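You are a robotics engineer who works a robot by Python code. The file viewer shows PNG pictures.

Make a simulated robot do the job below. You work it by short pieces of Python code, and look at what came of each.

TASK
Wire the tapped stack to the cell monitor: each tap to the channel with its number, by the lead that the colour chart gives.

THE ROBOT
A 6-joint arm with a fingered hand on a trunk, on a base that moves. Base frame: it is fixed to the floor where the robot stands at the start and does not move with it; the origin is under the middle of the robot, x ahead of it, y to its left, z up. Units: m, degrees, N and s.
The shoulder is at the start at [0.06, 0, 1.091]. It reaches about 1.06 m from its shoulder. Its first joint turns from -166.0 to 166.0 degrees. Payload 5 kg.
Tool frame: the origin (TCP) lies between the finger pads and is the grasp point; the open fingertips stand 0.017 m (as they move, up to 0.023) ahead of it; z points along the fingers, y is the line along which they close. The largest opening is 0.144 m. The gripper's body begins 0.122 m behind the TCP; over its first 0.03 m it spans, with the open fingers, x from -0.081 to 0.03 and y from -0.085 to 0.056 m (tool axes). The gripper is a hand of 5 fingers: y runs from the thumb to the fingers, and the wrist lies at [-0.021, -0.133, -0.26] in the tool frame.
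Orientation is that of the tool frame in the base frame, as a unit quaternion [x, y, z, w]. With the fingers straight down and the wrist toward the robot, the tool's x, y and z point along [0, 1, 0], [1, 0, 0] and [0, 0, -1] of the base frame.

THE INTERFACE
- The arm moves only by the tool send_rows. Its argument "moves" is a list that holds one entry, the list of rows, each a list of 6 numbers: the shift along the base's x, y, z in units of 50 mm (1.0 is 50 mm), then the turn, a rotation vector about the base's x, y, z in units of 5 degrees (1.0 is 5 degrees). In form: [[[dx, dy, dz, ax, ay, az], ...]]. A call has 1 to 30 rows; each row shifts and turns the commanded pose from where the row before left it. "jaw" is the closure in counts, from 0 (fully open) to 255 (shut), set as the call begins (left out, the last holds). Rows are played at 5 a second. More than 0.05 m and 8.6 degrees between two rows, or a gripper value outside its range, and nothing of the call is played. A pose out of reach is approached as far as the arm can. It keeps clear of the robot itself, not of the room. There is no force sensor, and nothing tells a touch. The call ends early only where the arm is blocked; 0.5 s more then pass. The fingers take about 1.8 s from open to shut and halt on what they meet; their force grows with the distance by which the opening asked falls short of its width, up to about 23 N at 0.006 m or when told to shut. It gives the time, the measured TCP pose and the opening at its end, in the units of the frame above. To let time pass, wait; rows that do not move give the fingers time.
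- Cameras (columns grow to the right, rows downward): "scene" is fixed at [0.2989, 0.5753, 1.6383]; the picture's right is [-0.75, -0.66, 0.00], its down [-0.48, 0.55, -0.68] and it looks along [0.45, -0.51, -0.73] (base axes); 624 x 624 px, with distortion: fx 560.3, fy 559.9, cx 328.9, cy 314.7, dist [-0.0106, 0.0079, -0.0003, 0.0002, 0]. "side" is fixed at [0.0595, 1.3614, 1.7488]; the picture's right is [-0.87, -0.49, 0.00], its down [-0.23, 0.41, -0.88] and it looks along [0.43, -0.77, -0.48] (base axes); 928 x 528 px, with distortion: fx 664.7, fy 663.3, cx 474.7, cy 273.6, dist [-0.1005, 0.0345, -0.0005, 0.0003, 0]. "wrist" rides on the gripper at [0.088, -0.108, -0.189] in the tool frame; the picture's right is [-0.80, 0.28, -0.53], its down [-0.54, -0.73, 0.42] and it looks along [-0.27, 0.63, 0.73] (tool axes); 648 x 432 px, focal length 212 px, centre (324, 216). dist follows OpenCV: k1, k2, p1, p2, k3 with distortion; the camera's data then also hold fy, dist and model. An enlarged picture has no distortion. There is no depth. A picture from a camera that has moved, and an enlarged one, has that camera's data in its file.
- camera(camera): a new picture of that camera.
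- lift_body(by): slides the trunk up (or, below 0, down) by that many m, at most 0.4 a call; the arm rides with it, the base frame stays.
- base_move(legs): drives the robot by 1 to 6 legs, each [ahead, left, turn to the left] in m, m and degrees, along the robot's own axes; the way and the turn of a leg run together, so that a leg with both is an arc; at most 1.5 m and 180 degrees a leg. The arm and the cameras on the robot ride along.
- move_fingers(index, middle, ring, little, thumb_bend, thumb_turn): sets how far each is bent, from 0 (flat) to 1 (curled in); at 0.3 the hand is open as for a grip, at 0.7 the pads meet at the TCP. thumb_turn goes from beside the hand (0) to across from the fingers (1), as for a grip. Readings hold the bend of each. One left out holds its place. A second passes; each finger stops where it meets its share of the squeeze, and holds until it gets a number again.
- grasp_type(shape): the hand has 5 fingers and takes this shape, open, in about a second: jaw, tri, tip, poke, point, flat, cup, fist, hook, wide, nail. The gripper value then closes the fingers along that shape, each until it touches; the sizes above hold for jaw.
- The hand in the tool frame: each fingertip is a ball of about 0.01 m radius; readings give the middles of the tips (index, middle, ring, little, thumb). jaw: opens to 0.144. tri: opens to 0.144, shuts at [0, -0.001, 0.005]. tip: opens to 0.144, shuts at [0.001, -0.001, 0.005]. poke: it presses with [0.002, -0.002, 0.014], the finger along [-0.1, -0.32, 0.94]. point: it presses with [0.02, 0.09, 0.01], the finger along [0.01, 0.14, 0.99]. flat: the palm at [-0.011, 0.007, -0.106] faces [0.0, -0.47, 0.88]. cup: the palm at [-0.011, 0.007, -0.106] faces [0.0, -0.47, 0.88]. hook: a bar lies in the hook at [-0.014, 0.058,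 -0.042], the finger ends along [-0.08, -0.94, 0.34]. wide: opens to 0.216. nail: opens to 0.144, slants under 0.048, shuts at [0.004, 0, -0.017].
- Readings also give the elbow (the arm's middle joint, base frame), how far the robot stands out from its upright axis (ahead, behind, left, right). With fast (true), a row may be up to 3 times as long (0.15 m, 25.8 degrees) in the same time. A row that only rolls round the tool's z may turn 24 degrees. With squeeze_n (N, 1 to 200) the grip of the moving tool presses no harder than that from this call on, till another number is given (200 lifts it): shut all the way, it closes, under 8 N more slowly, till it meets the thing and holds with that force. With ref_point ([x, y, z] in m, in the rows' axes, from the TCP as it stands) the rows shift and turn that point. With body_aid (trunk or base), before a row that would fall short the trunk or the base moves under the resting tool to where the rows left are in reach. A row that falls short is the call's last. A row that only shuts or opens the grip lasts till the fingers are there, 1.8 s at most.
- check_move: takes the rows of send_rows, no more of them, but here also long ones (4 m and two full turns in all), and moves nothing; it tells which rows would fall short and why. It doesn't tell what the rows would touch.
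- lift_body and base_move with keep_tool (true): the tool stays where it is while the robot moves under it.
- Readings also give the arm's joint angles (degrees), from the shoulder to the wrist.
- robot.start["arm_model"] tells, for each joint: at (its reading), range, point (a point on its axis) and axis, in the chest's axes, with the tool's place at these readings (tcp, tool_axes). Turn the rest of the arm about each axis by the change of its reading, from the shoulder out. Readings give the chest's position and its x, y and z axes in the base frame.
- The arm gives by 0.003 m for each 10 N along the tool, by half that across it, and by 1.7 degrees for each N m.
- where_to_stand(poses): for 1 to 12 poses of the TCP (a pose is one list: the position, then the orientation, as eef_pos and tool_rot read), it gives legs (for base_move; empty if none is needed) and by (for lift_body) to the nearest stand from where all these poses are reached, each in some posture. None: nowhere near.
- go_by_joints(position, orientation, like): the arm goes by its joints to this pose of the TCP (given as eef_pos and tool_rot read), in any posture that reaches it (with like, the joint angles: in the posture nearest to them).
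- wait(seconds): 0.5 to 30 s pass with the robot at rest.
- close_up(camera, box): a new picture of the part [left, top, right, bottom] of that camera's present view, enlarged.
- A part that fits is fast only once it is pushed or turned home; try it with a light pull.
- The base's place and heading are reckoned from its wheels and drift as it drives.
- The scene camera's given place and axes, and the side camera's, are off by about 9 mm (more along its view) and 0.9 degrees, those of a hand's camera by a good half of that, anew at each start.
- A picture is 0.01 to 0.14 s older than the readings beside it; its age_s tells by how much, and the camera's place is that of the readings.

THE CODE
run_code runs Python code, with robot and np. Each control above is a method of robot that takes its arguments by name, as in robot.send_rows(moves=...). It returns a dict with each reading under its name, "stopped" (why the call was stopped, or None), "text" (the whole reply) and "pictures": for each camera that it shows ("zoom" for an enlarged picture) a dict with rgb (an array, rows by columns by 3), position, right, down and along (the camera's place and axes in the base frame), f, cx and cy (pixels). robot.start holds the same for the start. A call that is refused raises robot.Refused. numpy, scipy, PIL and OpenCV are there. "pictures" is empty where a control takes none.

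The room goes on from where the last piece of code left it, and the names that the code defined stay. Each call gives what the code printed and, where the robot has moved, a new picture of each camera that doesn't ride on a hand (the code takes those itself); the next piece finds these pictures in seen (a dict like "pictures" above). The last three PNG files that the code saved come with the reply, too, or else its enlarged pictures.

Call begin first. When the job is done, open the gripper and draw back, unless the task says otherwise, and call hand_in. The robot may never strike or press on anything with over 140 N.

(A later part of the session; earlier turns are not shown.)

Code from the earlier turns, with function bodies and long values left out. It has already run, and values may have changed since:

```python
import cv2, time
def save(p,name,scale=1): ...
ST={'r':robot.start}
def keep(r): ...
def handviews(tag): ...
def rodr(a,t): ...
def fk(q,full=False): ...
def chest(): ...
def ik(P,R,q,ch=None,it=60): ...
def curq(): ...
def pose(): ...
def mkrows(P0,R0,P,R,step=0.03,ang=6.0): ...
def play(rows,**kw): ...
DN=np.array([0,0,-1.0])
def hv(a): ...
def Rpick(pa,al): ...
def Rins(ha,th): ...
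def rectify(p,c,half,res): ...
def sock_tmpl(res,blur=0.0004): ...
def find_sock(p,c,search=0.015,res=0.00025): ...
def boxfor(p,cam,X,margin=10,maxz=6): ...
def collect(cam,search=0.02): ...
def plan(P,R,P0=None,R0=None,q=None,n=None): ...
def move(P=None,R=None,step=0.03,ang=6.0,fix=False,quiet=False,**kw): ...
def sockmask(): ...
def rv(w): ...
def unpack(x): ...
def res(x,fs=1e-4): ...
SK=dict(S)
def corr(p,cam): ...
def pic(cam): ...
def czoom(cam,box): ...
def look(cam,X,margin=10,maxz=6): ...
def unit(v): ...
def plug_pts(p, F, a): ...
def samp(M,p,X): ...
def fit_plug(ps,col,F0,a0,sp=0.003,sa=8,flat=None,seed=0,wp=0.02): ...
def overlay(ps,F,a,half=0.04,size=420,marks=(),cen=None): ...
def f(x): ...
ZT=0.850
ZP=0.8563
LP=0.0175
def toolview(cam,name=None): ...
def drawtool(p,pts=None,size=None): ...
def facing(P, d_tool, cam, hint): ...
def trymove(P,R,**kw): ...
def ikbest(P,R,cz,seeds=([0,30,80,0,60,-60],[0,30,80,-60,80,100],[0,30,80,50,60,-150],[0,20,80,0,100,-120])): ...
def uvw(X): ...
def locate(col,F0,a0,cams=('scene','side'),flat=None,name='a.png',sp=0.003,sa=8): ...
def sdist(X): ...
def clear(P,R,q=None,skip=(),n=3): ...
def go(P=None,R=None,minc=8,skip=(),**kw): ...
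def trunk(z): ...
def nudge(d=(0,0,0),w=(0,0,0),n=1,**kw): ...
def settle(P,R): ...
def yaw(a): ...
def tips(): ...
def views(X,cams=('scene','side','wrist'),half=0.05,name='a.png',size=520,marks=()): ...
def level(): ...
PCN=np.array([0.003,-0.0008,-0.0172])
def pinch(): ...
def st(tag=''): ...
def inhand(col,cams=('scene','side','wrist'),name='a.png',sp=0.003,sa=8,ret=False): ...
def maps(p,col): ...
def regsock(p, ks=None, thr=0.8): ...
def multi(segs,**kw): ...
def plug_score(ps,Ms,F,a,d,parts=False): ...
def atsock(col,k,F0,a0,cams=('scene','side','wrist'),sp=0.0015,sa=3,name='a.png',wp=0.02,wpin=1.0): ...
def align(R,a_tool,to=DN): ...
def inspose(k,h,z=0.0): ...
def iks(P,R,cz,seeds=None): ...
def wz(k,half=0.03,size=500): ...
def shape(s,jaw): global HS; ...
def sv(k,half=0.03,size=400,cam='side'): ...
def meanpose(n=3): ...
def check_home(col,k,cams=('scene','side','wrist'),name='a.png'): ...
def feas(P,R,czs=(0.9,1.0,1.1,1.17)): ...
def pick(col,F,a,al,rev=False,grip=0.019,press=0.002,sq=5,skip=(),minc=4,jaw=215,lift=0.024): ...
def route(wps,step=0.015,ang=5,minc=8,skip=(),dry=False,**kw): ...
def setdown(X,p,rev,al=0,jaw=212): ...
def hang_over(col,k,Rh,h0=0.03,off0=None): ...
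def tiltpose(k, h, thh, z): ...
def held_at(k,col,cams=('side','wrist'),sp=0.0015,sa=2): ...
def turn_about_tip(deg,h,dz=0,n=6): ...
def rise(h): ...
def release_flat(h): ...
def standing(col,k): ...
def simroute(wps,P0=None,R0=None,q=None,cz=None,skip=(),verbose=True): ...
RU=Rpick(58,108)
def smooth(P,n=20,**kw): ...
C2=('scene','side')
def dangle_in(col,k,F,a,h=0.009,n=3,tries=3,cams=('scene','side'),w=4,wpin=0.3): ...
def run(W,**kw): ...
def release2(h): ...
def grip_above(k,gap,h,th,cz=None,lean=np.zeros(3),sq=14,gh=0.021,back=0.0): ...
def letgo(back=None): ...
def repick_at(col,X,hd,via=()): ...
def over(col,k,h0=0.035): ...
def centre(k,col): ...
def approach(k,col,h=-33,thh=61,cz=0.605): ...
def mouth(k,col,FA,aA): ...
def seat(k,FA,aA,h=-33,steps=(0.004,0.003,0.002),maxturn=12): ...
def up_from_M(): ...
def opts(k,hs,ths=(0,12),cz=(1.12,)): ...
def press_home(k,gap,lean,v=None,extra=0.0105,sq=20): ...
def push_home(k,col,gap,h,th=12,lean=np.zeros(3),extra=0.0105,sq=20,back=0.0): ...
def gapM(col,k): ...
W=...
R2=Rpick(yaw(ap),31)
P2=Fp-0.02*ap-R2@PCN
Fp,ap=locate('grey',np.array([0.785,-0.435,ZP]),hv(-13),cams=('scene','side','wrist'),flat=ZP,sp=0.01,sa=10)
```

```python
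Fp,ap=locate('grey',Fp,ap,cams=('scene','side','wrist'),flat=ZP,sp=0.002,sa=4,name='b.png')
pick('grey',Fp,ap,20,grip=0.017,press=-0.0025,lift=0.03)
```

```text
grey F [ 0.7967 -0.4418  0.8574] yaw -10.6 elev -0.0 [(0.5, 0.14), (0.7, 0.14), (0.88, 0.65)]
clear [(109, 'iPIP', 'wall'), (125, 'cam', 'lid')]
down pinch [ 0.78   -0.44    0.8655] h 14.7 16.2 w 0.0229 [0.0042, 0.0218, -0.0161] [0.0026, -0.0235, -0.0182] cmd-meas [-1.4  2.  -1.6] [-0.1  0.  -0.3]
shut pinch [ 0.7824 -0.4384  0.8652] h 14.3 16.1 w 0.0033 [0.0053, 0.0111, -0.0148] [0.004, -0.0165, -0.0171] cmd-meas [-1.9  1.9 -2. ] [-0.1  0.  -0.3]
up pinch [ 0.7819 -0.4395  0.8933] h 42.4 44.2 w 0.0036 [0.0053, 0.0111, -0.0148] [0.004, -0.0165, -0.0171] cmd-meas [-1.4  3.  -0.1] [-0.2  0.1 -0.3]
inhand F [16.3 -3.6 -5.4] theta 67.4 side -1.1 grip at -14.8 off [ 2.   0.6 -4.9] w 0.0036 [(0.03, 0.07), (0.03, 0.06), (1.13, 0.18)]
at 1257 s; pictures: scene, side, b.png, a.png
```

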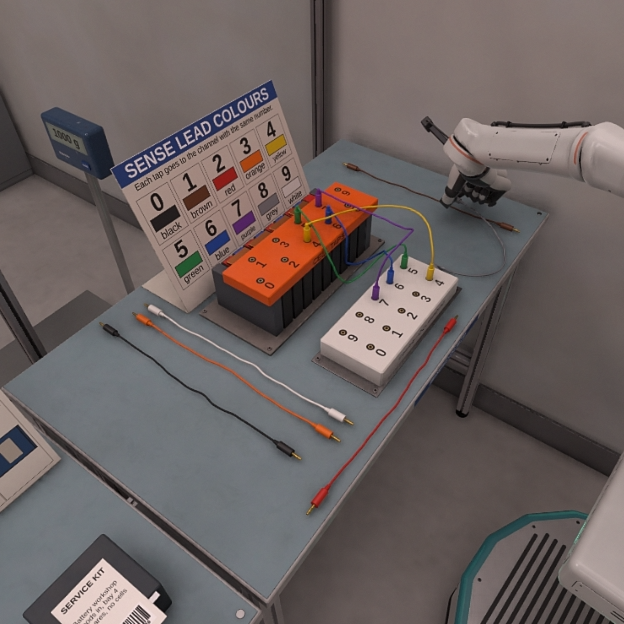

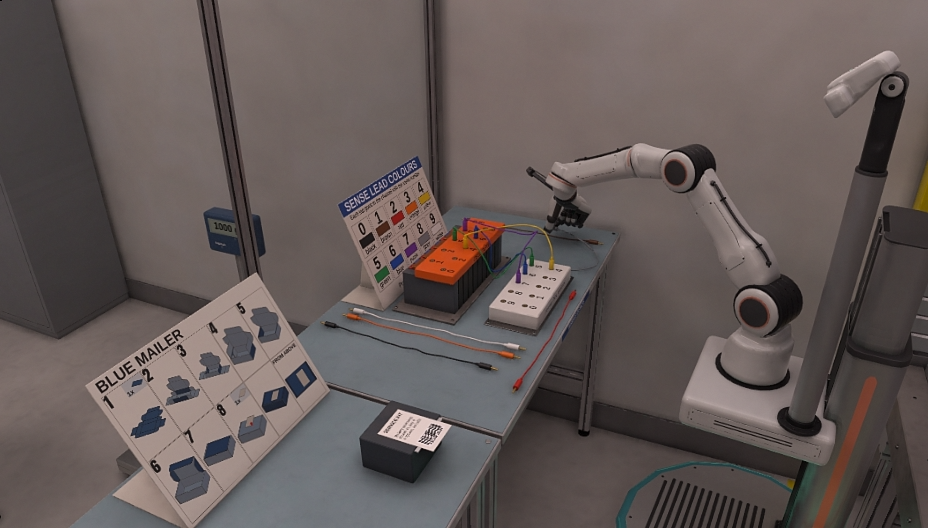

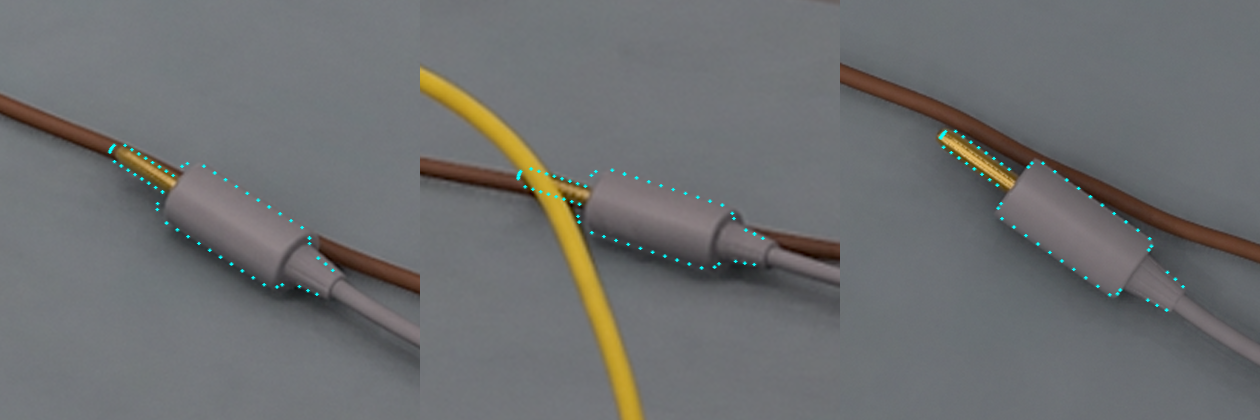

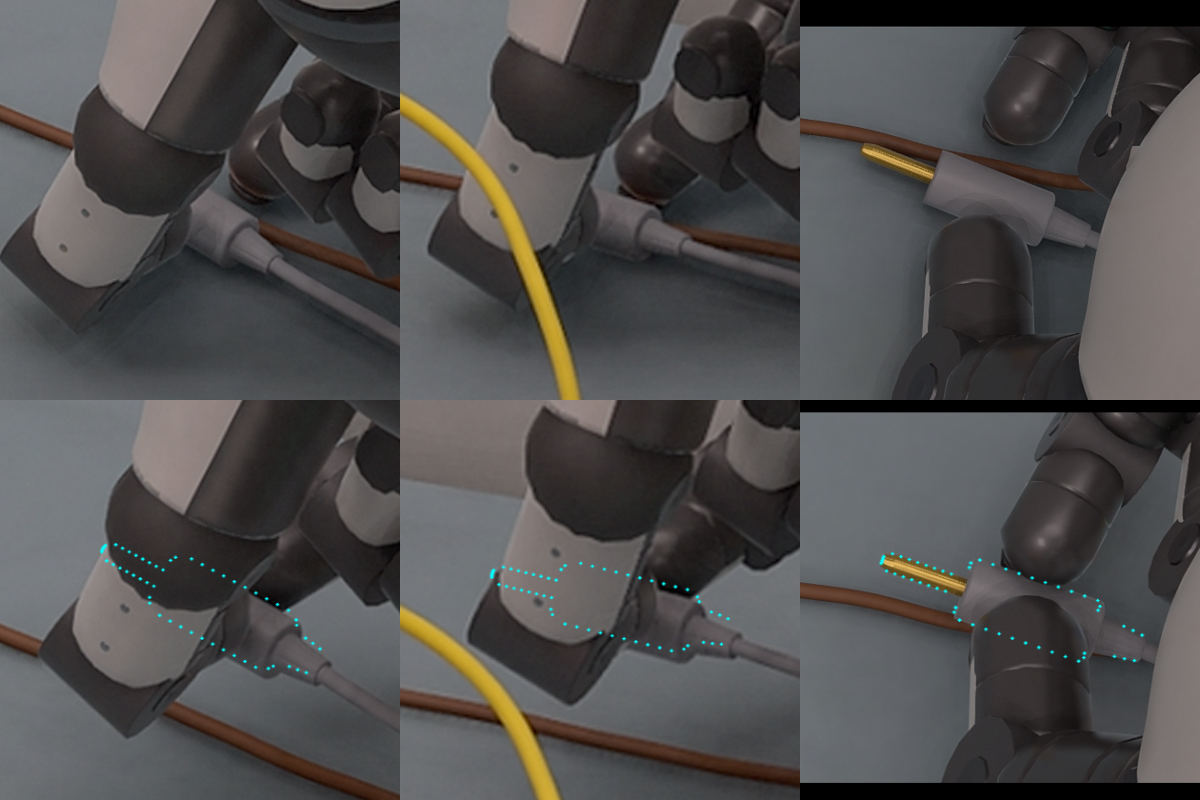

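```python
def repick_at(col,X,hd,via=(),al=31,flat=None):
    Rl=Rpick(hd,al);P=np.r_[X,ZT+0.0145]-Rl@PCN
    run(list(via)+[(P+[0,0,0.025],Rl)],minc=5);go(P,Rl,step=0.005,minc=-5);st('set')
    nudge(n=2,jaw=215);keep(robot.wait(seconds=1));nudge([0,0,0.05],n=4);keep(robot.wait(seconds=0.8))
    return locate(col,np.r_[X,ZP]+0.019*hv(hd),hv(hd),cams=('scene','side','wrist'),sp=0.006,sa=12,name='b.png',flat=flat)
Fp,ap=repick_at('grey',[0.885,-0.37],2,[([0.82,-0.40,0.91],Rpick(-5,22)),([0.90,-0.365,0.90],Rpick(2,23))],al=23,flat=ZP)
```

```text
set pinch [ 0.8887 -0.371   0.8653] h 15.1 15.4 w 0.0036 [0.0053, 0.0115, -0.0153] [0.0024, -0.0157, -0.0168] cmd-meas [-2.5  2.3 -1.5] [-0.2  0.1 -0. ]
grey F [ 0.9049 -0.3717  0.8564] yaw 4.8 elev -0.1 [(0.95, 0.16), (0.87, 0.08), (1.09, 0.09)]
at 1267 s; pictures: scene, side, b.png
```

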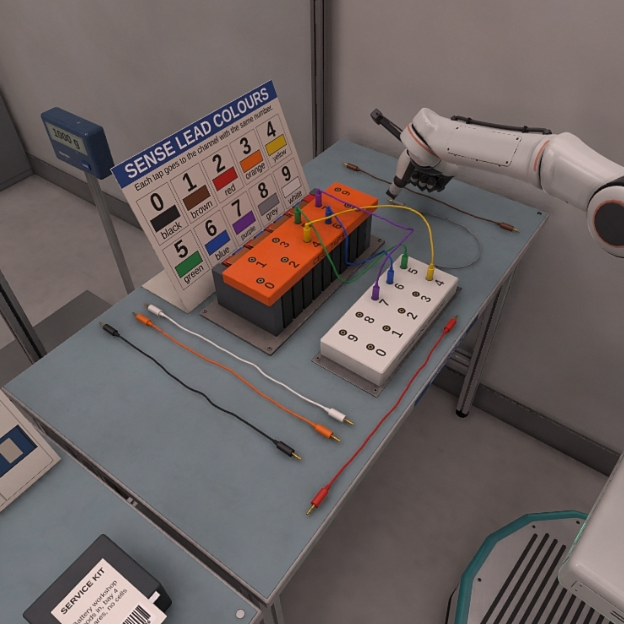

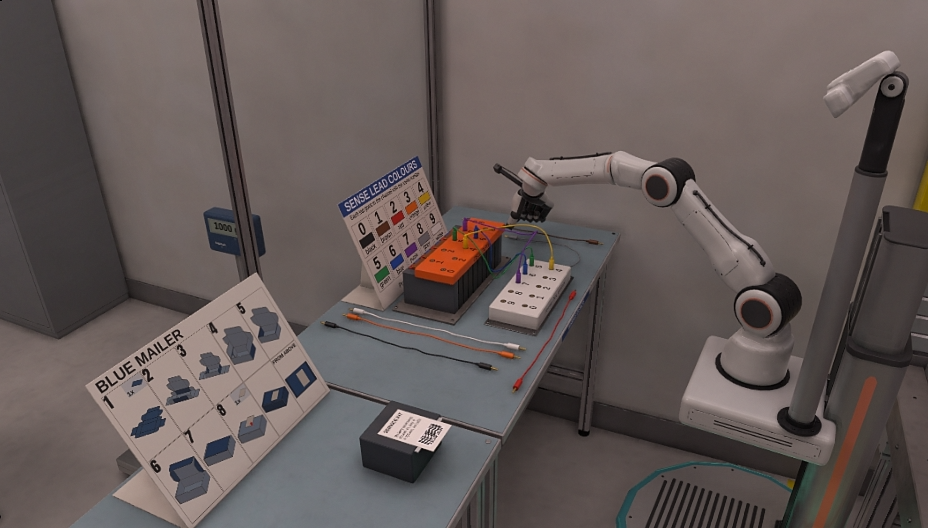

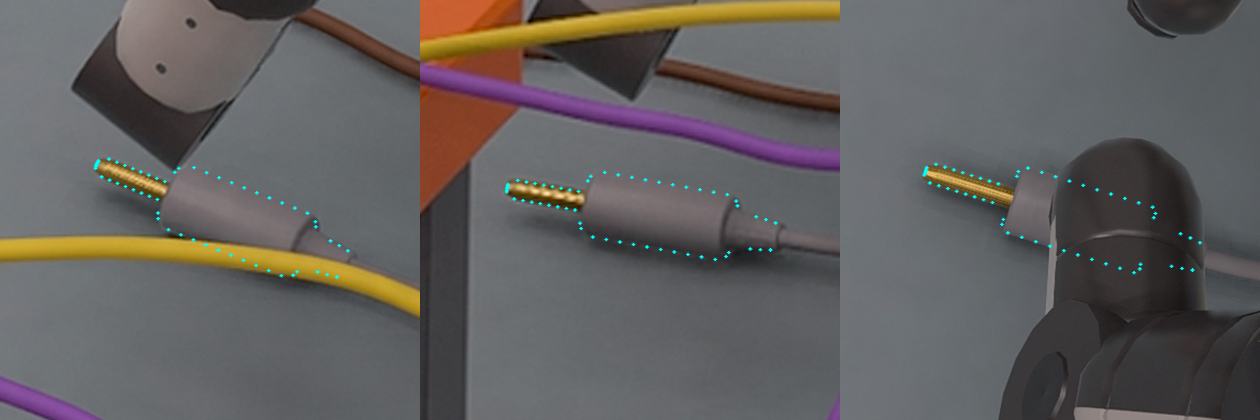

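```python
_maps0=maps
def maps(p,col):
    M=_maps0(p,col)
    if col=='grey':
        sg=lambda x:1/(1+np.exp(-np.clip(x,-30,30)))
        a_=cv2.GaussianBlur(M[...,3],(0,0),1.0);M[...,1]=M[...,1]*sg((a_-1.0)/0.8)
    return M
Fp,ap=locate('grey',Fp,ap,cams=('scene','side','wrist'),flat=ZP,sp=0.002,sa=4,name='b.png')
pick('grey',Fp,ap,31,grip=0.021,press=0.0025)
```

```text
grey F [ 0.905  -0.3718  0.8565] yaw 5.3 elev -0.3 [(0.96, 0.23), (0.89, 0.17), (1.09, 0.09)]
clear [(76, 'cam', 'lid'), (87, 'heel', 'lid')]
down pinch [ 0.8848 -0.3762  0.8612] h 10.2 12.1 w 0.0236 [0.0026, 0.022, -0.0158] [0.003, -0.0227, -0.0176] cmd-meas [-2.5  2.6 -2.5] [-0.2 -0.1 -0.1]
shut pinch [ 0.8857 -0.3717  0.8623] h 11.7 12.8 w 0.0127 [0.0051, 0.014, -0.0169] [0.004, -0.0188, -0.0188] cmd-meas [-2.7  0.2 -1.7] [-0.2 -0.  -0.1]
up pinch [ 0.8851 -0.3733  0.8839] h 33.6 34.2 w 0.0066 [0.0054, 0.0108, -0.016] [0.0027, -0.0172, -0.0182] cmd-meas [-2.1  2.6 -0.2] [-0.2 -0.2 -0. ]
inhand F [18.5 -3.1 -2.8] theta 59.1 side -2.4 grip at -18.8 off [ 2.5 -1.4 -4.3] w 0.0067 [(1.02, 0.07), (0.34, 0.2), (0.88, 0.23)]
at 1276 s; pictures: scene, side, b.png, a.png
```

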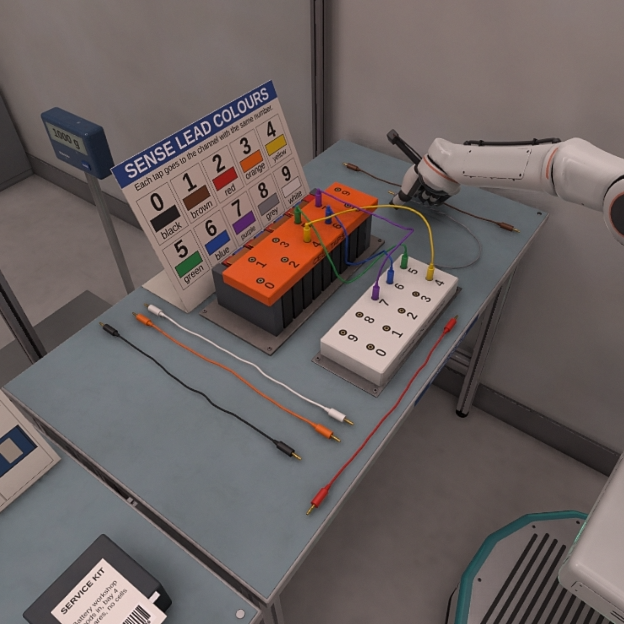

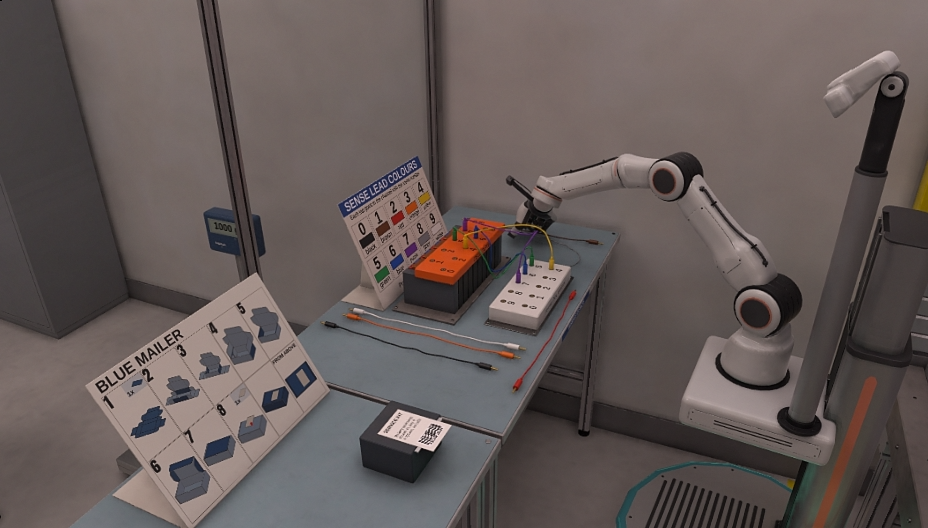

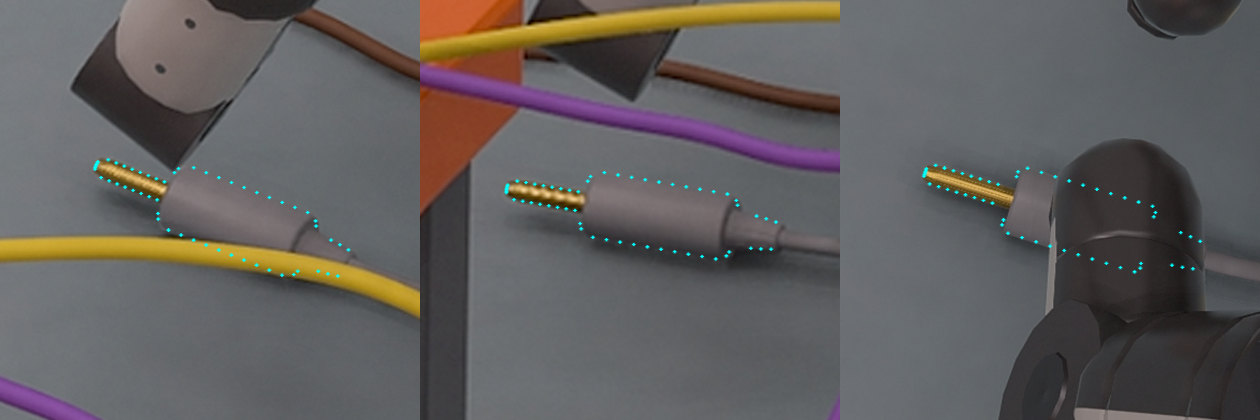

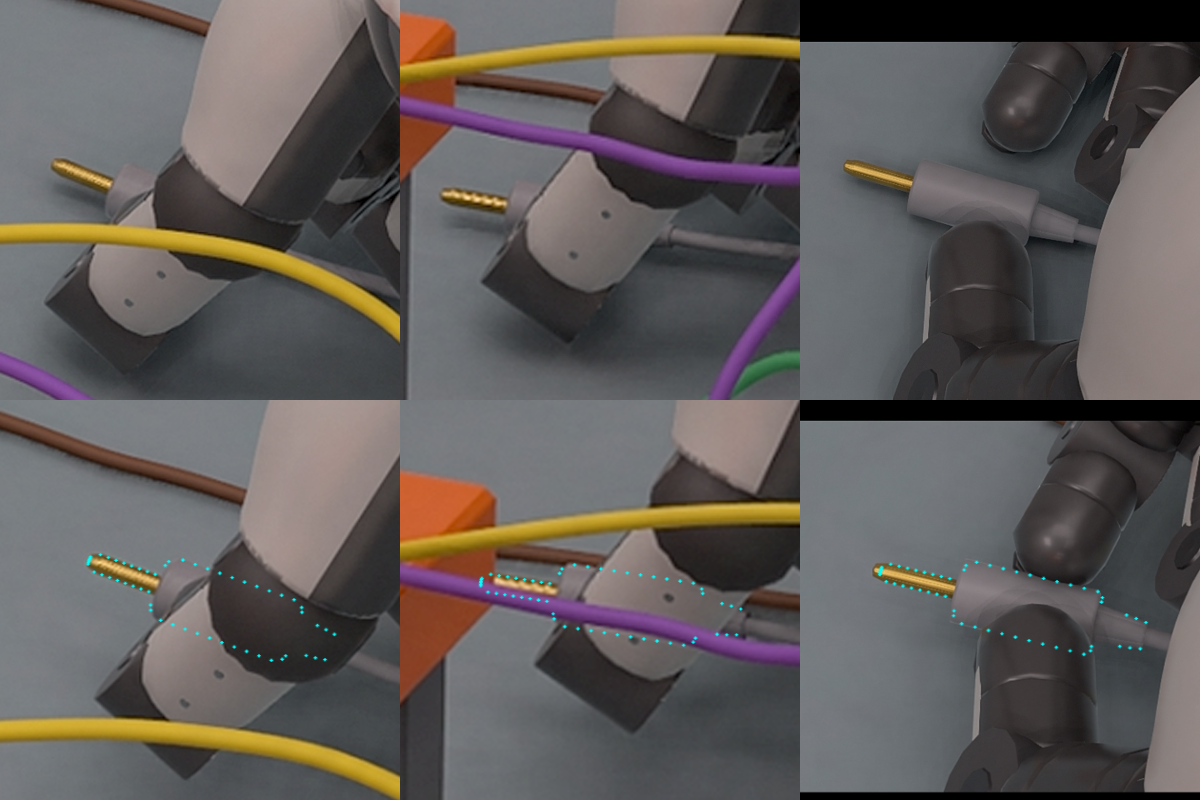

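```python
W=[([0.86,-0.37,0.97],Rpick(28,28)),([0.82,-0.34,1.04],Rpick(55,35)),([0.78,-0.32,1.14],Rpick(58,75)),([0.74,-0.29,1.24],RU),([0.725,-0.265,1.29],RU)]
run(W,step=0.012,ang=4)
run([([0.725,-0.265,1.33],RU)],step=0.006);smooth([0.76,-0.29,1.40],12)
OFFU=np.array([-0.006,-0.009,-0.4543])
FB,aB=over('grey','T8')
```

```text
[ 0.76 -0.29  1.4 ] [ 42.  19.  80.  89.  77. -28.] (159, 'arm', 'wall')
[ 0.76 -0.29  1.54] [42. 22. 56. 80. 70. -3.] (159, 'arm', 'wall')
[ 0.8798 -0.1451  1.54  ] [24. 28. 48. 83. 48.  4.] (181, 'arm', 'wall')
[ 0.8798 -0.1451  1.4668] [ 24.  24.  64.  95.  51. -14.] (292, 'arm', 'wall')
T8 tip-socket [ 0.75 -5.78 36.26] tilt [-0.2  0.2] [(0.77, 0.52), (0.71, 0.26)] []
T8 tip-socket [ 0.9  -6.   36.23] tilt [-0.1  0. ] [(0.76, 0.54), (0.73, 0.25)] []
 pinch [ 0.87   -0.1585  1.4672] h 618.5 615.9 w 0.0036 [0.0054, 0.0117, -0.0148] [0.0036, -0.0164, -0.0178] cmd-meas [-1.2  0.4 -1.2] [-0.2  0.1  0.2]
at 1309 s; pictures: scene, side, a.png
```

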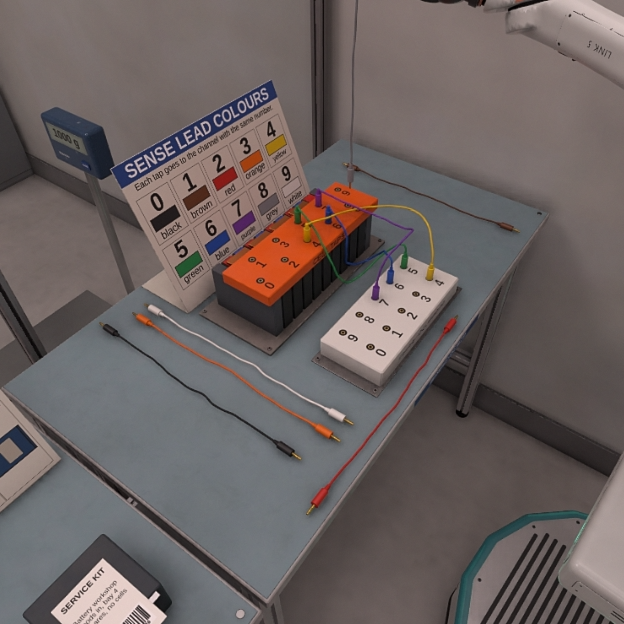

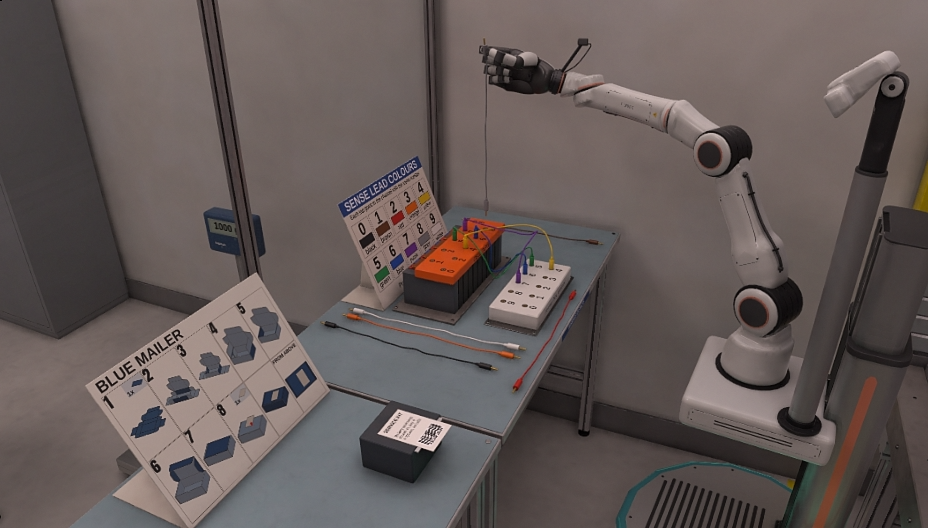

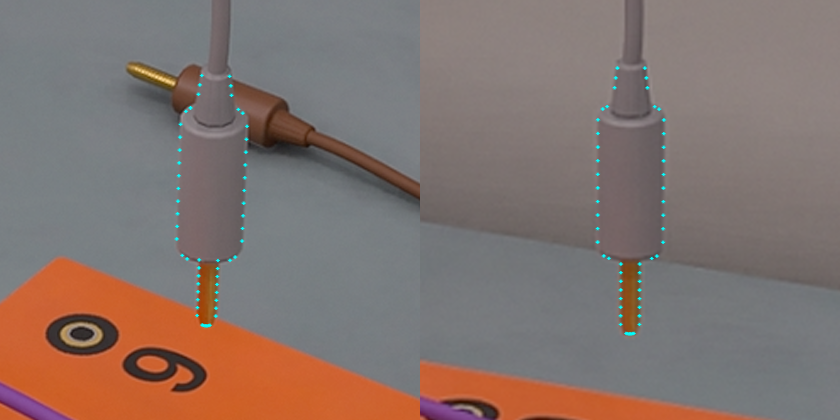

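```python
dangle_in('grey','T8',FB,aB,tries=2,wpin=0.6)
```

```text
T8 tip-socket [-0.29 -0.78  9.23] tilt [-0.1  0.1] [(0.71, 0.36), (0.51, 0.26)] []
T8 tip-socket [1.21 0.13 9.56] tilt [-0.1  0.1] [(0.73, 0.36), (0.48, 0.23)] []
T8 tip-socket [ 0.18 -0.53  9.25] tilt [-0.1  0.1] [(0.71, 0.36), (0.5, 0.27)] []
T8 tip-socket [ 0.66 -1.12 -2.38] tilt [ 3.7 -6.5] [(0.21, 0.33), (0.51, 0.24)] []
IN [-0.0047 -0.0159 -0.4525]
at 1335 s; pictures: scene, side, a.png
```

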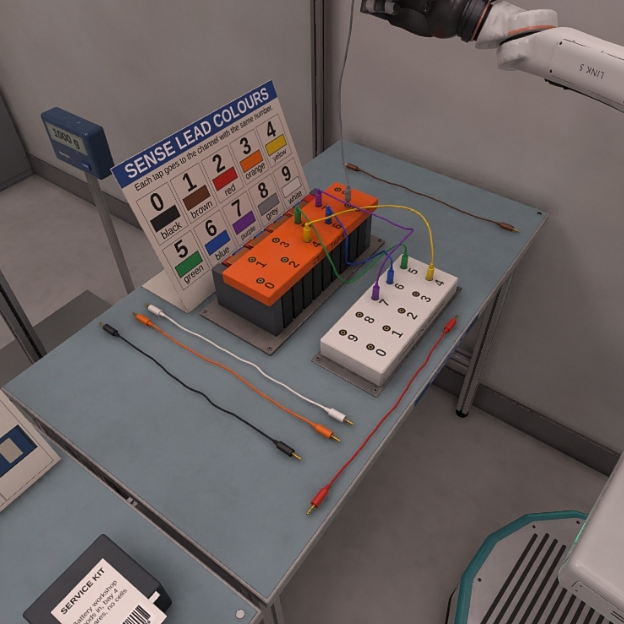

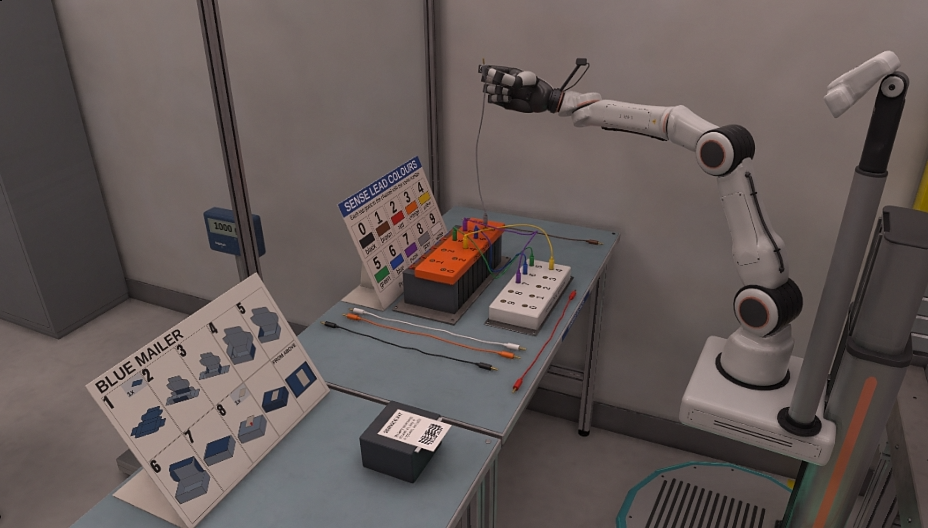

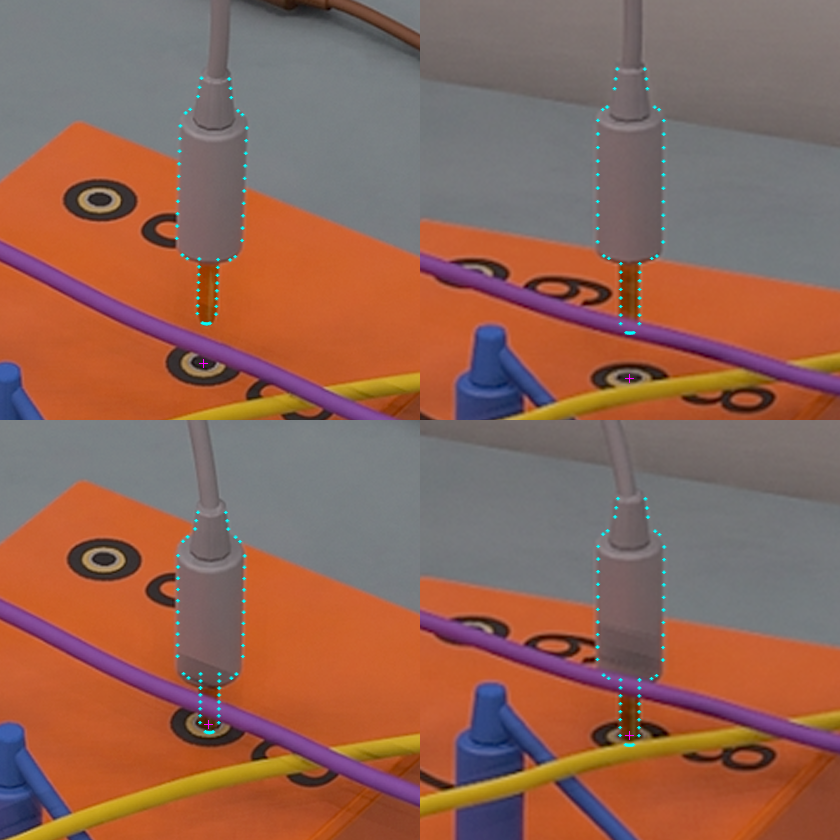

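```python
nudge([-0.012,0.012,-0.02],n=8);keep(robot.wait(seconds=1))
F,a=atsock('grey','T8',SK['T8']+[0,0,LP-0.0035],DN,sp=0.0015,sa=4,wpin=0.3,cams=C2)
save(overlay(ST['ps'],None,None,0.03,700,cen=SK['T8']+[0,0,0.02]),'b.png')
```

```text
T8 tip-socket [ 0.91 -1.6  -2.69] tilt [ 3.7 -6.5] [(0.2, 0.32), (0.51, 0.24)] []
at 1339 s; pictures: scene, side, a.png, b.png
```

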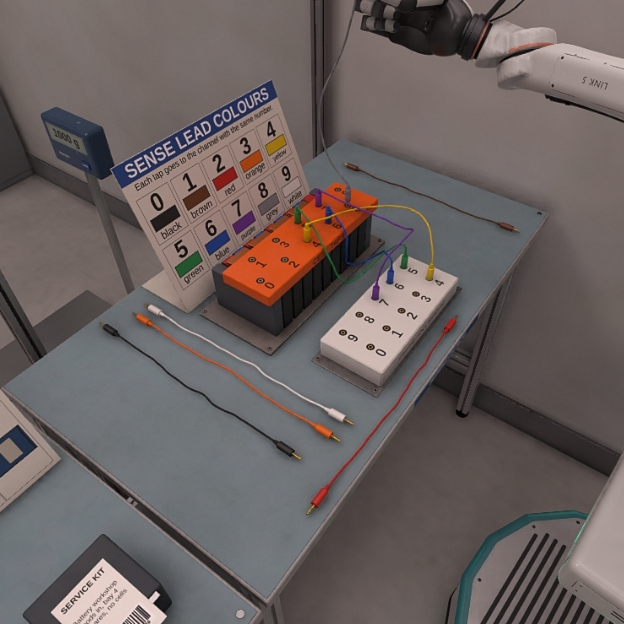

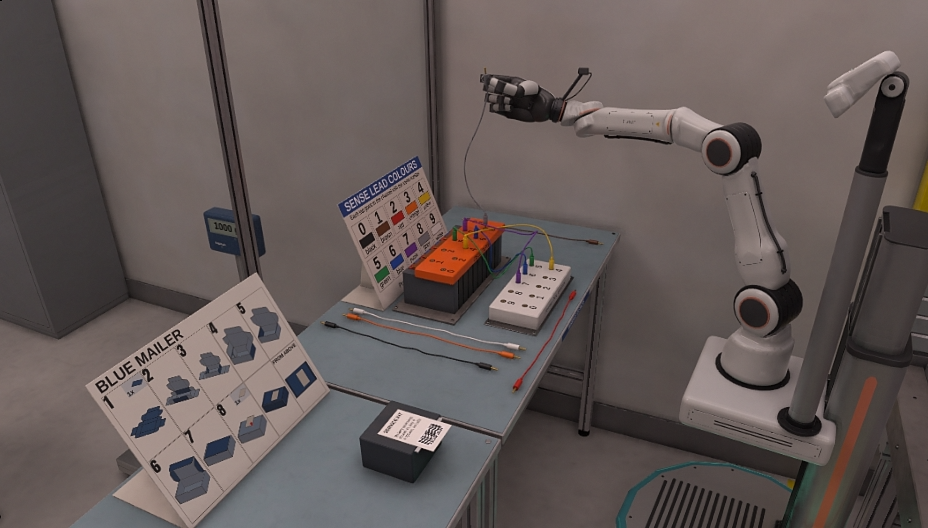

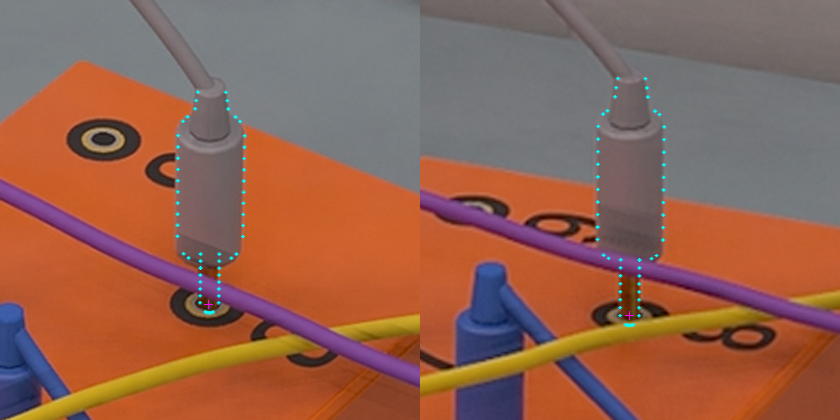

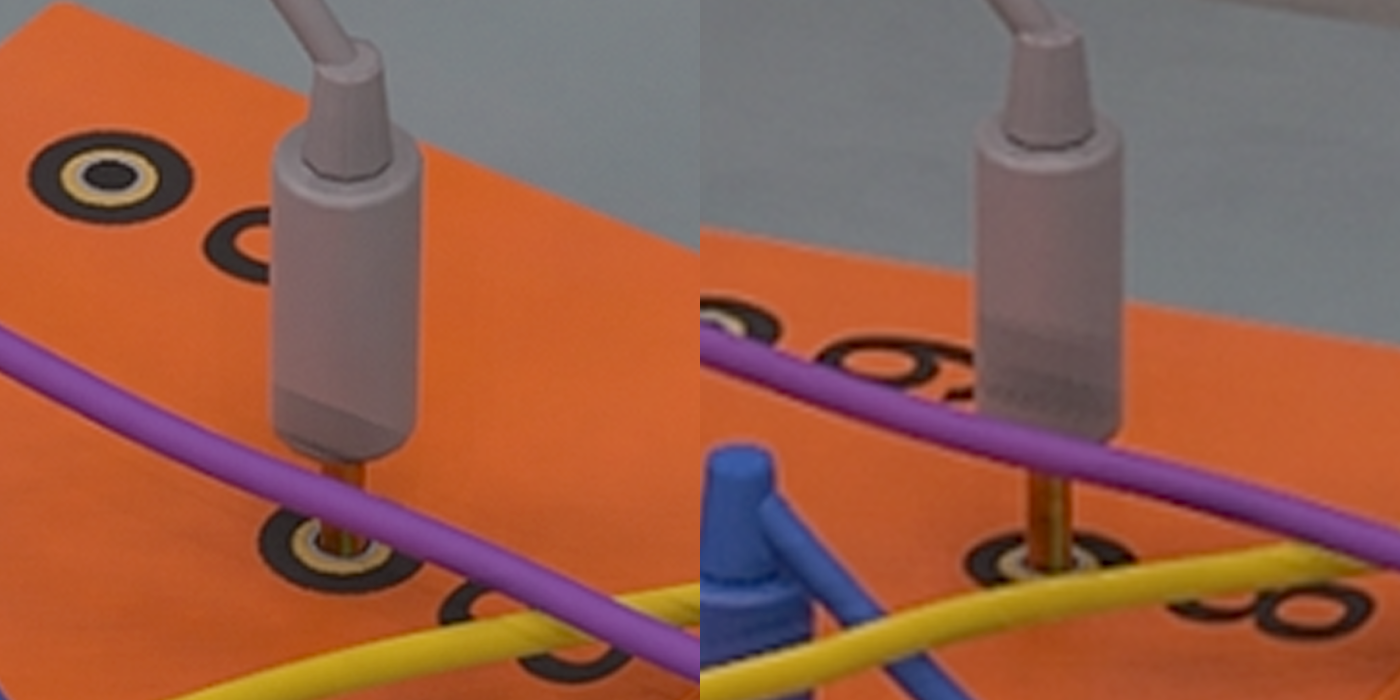

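```python
W=[([0.85,-0.11,1.35],Rpick(58,102)),([0.81,-0.06,1.27],Rpick(60,75)),([0.78,-0.02,1.20],Rpick(90,25)),([0.76,0.0,1.15],Rins(-45,15)),0.91,([0.73,0.015,1.07],Rins(-38,38)),0.74,([0.715,0.02,1.0],Rins(-35,50)),0.66]
run(W,step=0.015,ang=5)
inhand('grey',cams=('side','wrist'));st()
for h in (-40,-33,-25):
    P,R=inspose('M8',h,-0.008);print(h,clear(P,R,n=3,skip=('monitor',)),[q.round() for q in iks(P,R,0.605)])
_=views(np.array([0.81,-0.07,1.0]),cams=C2,half=0.14,name='b.png',size=620)
```

```text
inhand F [17.5 -2.5  0.1] theta 68.7 side -1.8 grip at -18.2 off [ 3.6 -1.2 -9.4] w 0.0022 [(0.81, 0.12), (1.12, 0.23)]
 pinch [0.7008 0.0253 1.0087] h 157.3 160.1 w 0.0022 [0.005, 0.0102, -0.0148] [0.0034, -0.0165, -0.0171] cmd-meas [0. 0. 0.] [0. 0. 0.]
-40 [(32, 'tIP', 'M7'), (35, 'ttip', 'M7'), (59, 'cam', 'table')] [array([-15., -13.,  98., -45.,  30., -44.])]
-33 [(26, 'tIP', 'M7'), (32, 'ttip', 'M7'), (61, 'itip', 'M7')] [array([-10., -15., 100., -17.,  24., -71.])]
-25 [(20, 'tIP', 'M7'), (29, 'ttip', 'M7'), (56, 'tMCP', 'M7')] [array([  -4.,  -15.,  100.,   19.,   27., -109.]), array([  -4.,  -15.,  100., -147.,  -27.,   85.])]
at 1357 s; pictures: scene, side, a.png, b.png
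```

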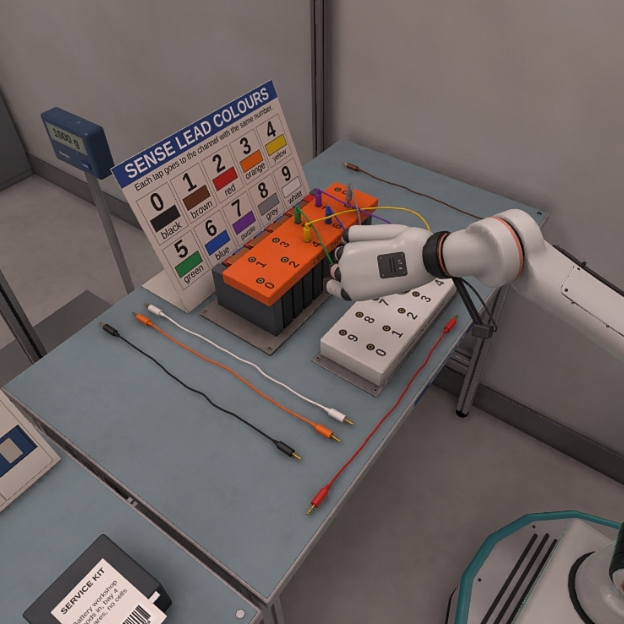

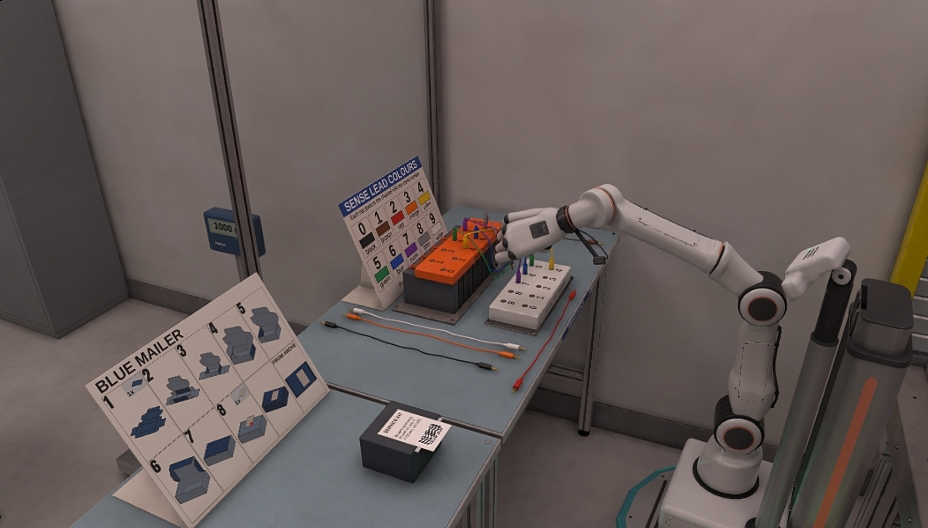

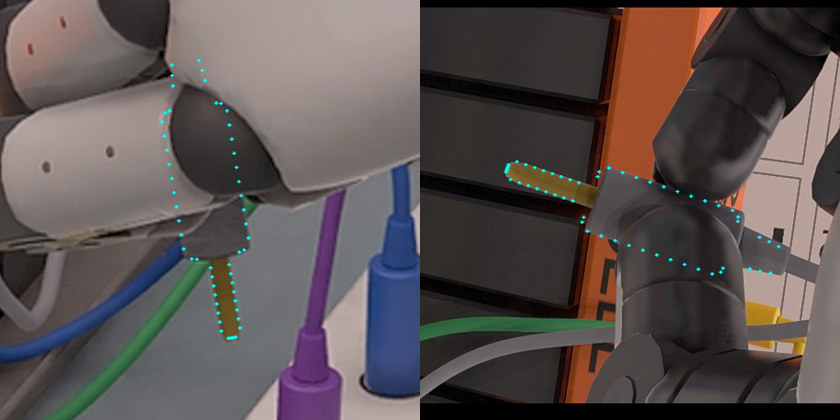

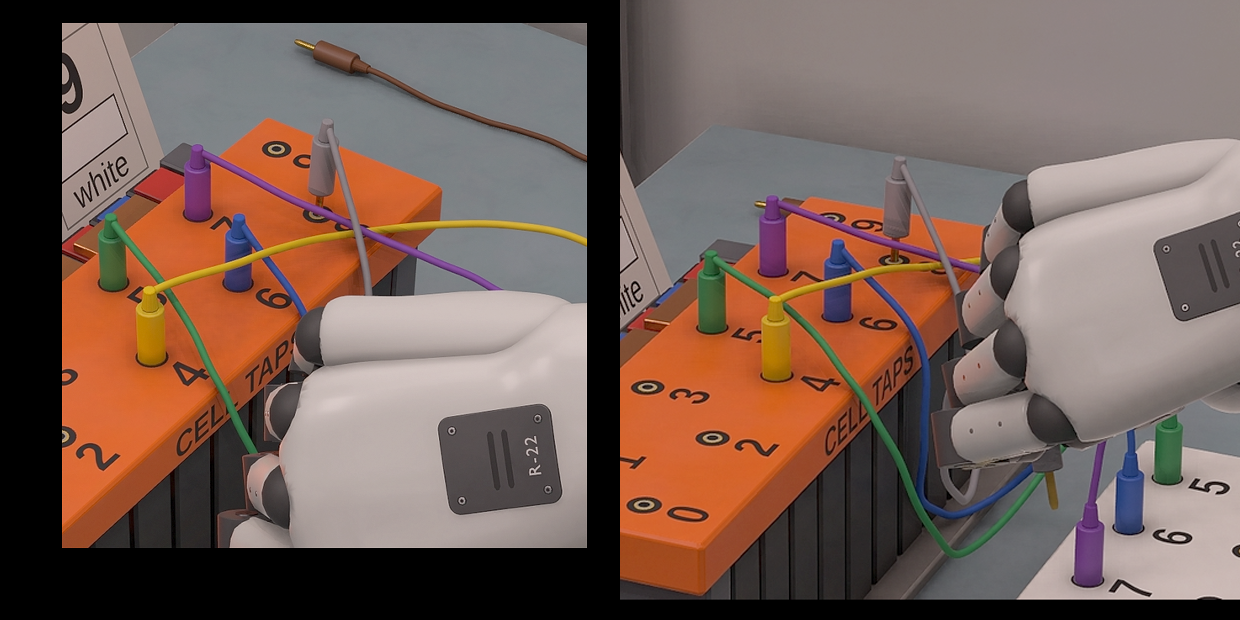

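```python
FA,aA=approach('M8','grey',thh=60)
v=np.hstack([ST['im'],ST['im2']]);save(v,'b.png')
e=SK['M8']-(FA+LP*aA)
if np.linalg.norm(e[:2])<0.0016: FA,aA=mouth('M8','grey',FA,aA)
```

```text
M8 tip-socket [-0.8  -0.72  6.68] tilt [-6.4  4.5] [(0.51, 0.05), (1.1, 0.15)] [[('M8', 0.9)]]
kin [0.38 0.34 6.63]
M8 tip-socket [-0.56  0.57  3.02] tilt [-6.6  4.7] [(0.4, 0.04), (1.11, 0.22)] [[('M1', 0.91), ('M8', 0.91)]]
kin [1.38 0.14 3.23]
 pinch [0.7097 0.0064 0.9355] h 84.7 86.4 w 0.0029 [0.005, 0.0102, -0.0148] [0.0039, -0.0161, -0.0178] cmd-meas [-0.7  0.4 -0.9] [ 0.1 -0.1  0.2]
M8 tip-socket [-0.6  -0.23 -1.5 ] tilt [-7.8  4.7] [(0.26, 0.05), (1.02, 0.24)] [[('M1', 0.96), ('M8', 0.87)]]
kin [ 0.98  0.04 -2.77]
at 1366 s; pictures: scene, side, b.png, a.png
```

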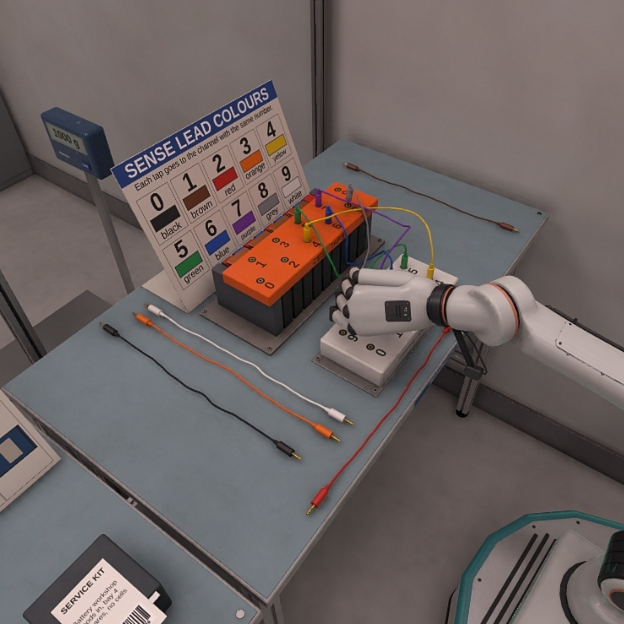

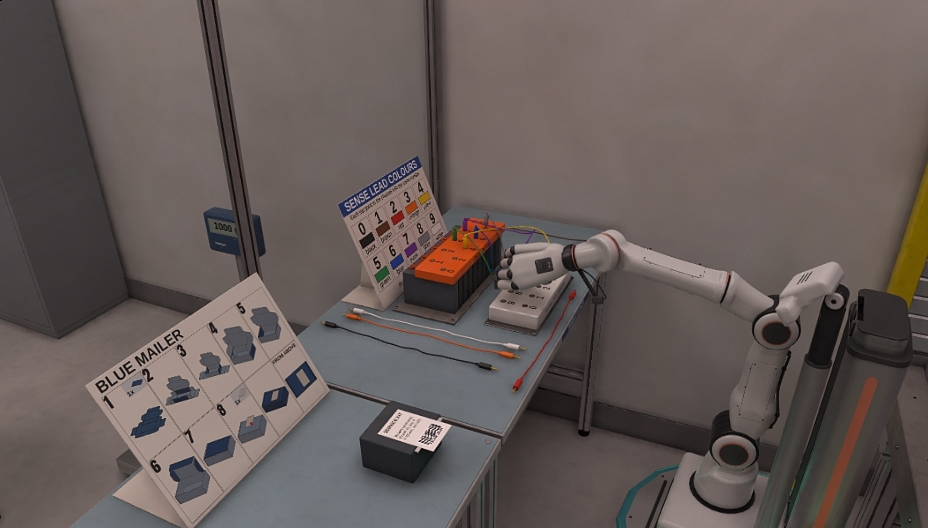

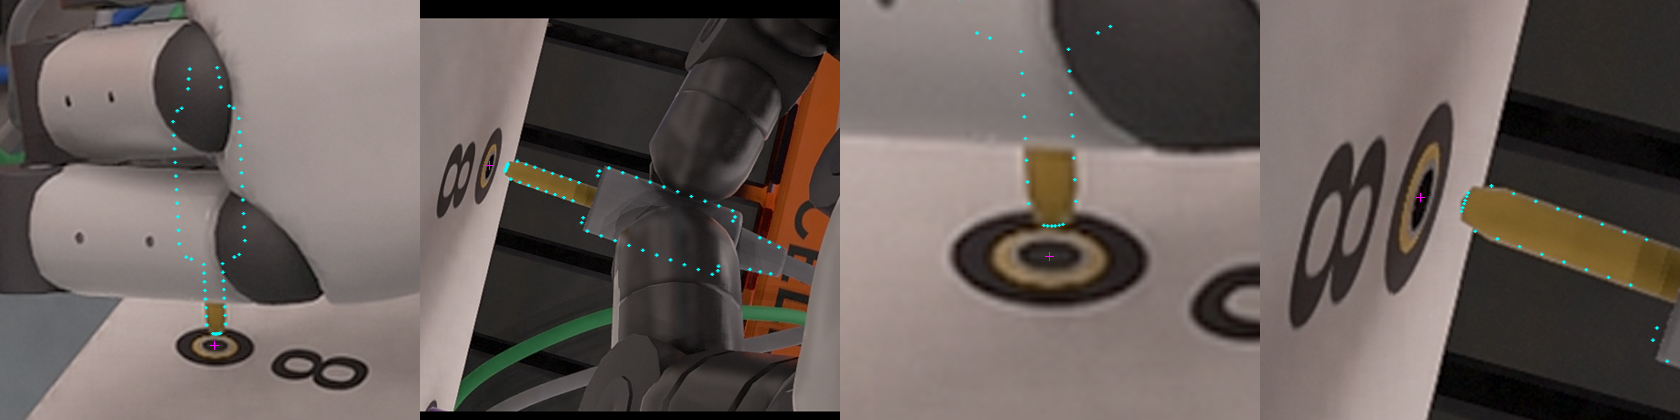

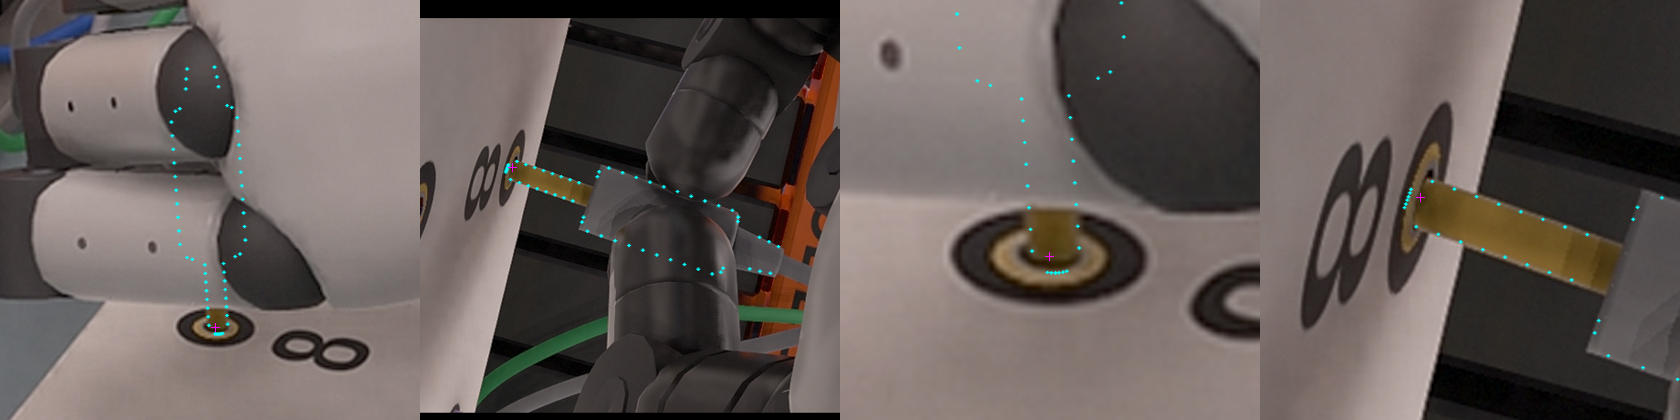

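```python
def seat(k,FA,aA,h=-33,steps=(0.003,0.003,0.0025),maxturn=12,bk=0.3):
    e=SK[k]-(FA+LP*aA);nudge([e[0]*0.6,e[1]*0.6,0])
    deg=min(maxturn,-np.degrees(aA@hv(h))-0.5)
    if deg>0.5: turn_about_tip(deg,h,-0.001,3)
    ims=[wz(k,size=400)]
    for s in steps:
        nudge([0,0,-s]-bk*s*hv(h),n=3);ims.append(wz(k,size=400));st()
    print(clear(*pose()));save(np.hstack(ims),'b.png')
seat('M8',FA,aA)
```

```text
pinch [0.703  0.0084 0.926 ] h 75.7 76.2 w 0.0032 [0.0046, 0.01, -0.0159] [0.004, -0.0163, -0.018] cmd-meas [ 0.8  1.7 -0.9] [-0.   0.1  0.2]
 pinch [0.7038 0.0079 0.9222] h 71.5 72.8 w 0.0028 [0.0049, 0.0094, -0.015] [0.0036, -0.0158, -0.0175] cmd-meas [-0.1  2.3 -0.3] [-0.   0.1  0.2]
 pinch [0.7013 0.0075 0.9214] h 70.2 72.6 w 0.0027 [0.0049, 0.0094, -0.015] [0.0029, -0.0168, -0.0189] cmd-meas [ 1.   2.9 -1.5] [0.1 0.2 0.1]
[(13, 'tIP', 'monitor'), (15, 'itip', 'monitor'), (16, 'ttip', 'monitor')]
at 1371 s; pictures: scene, side, b.png
```

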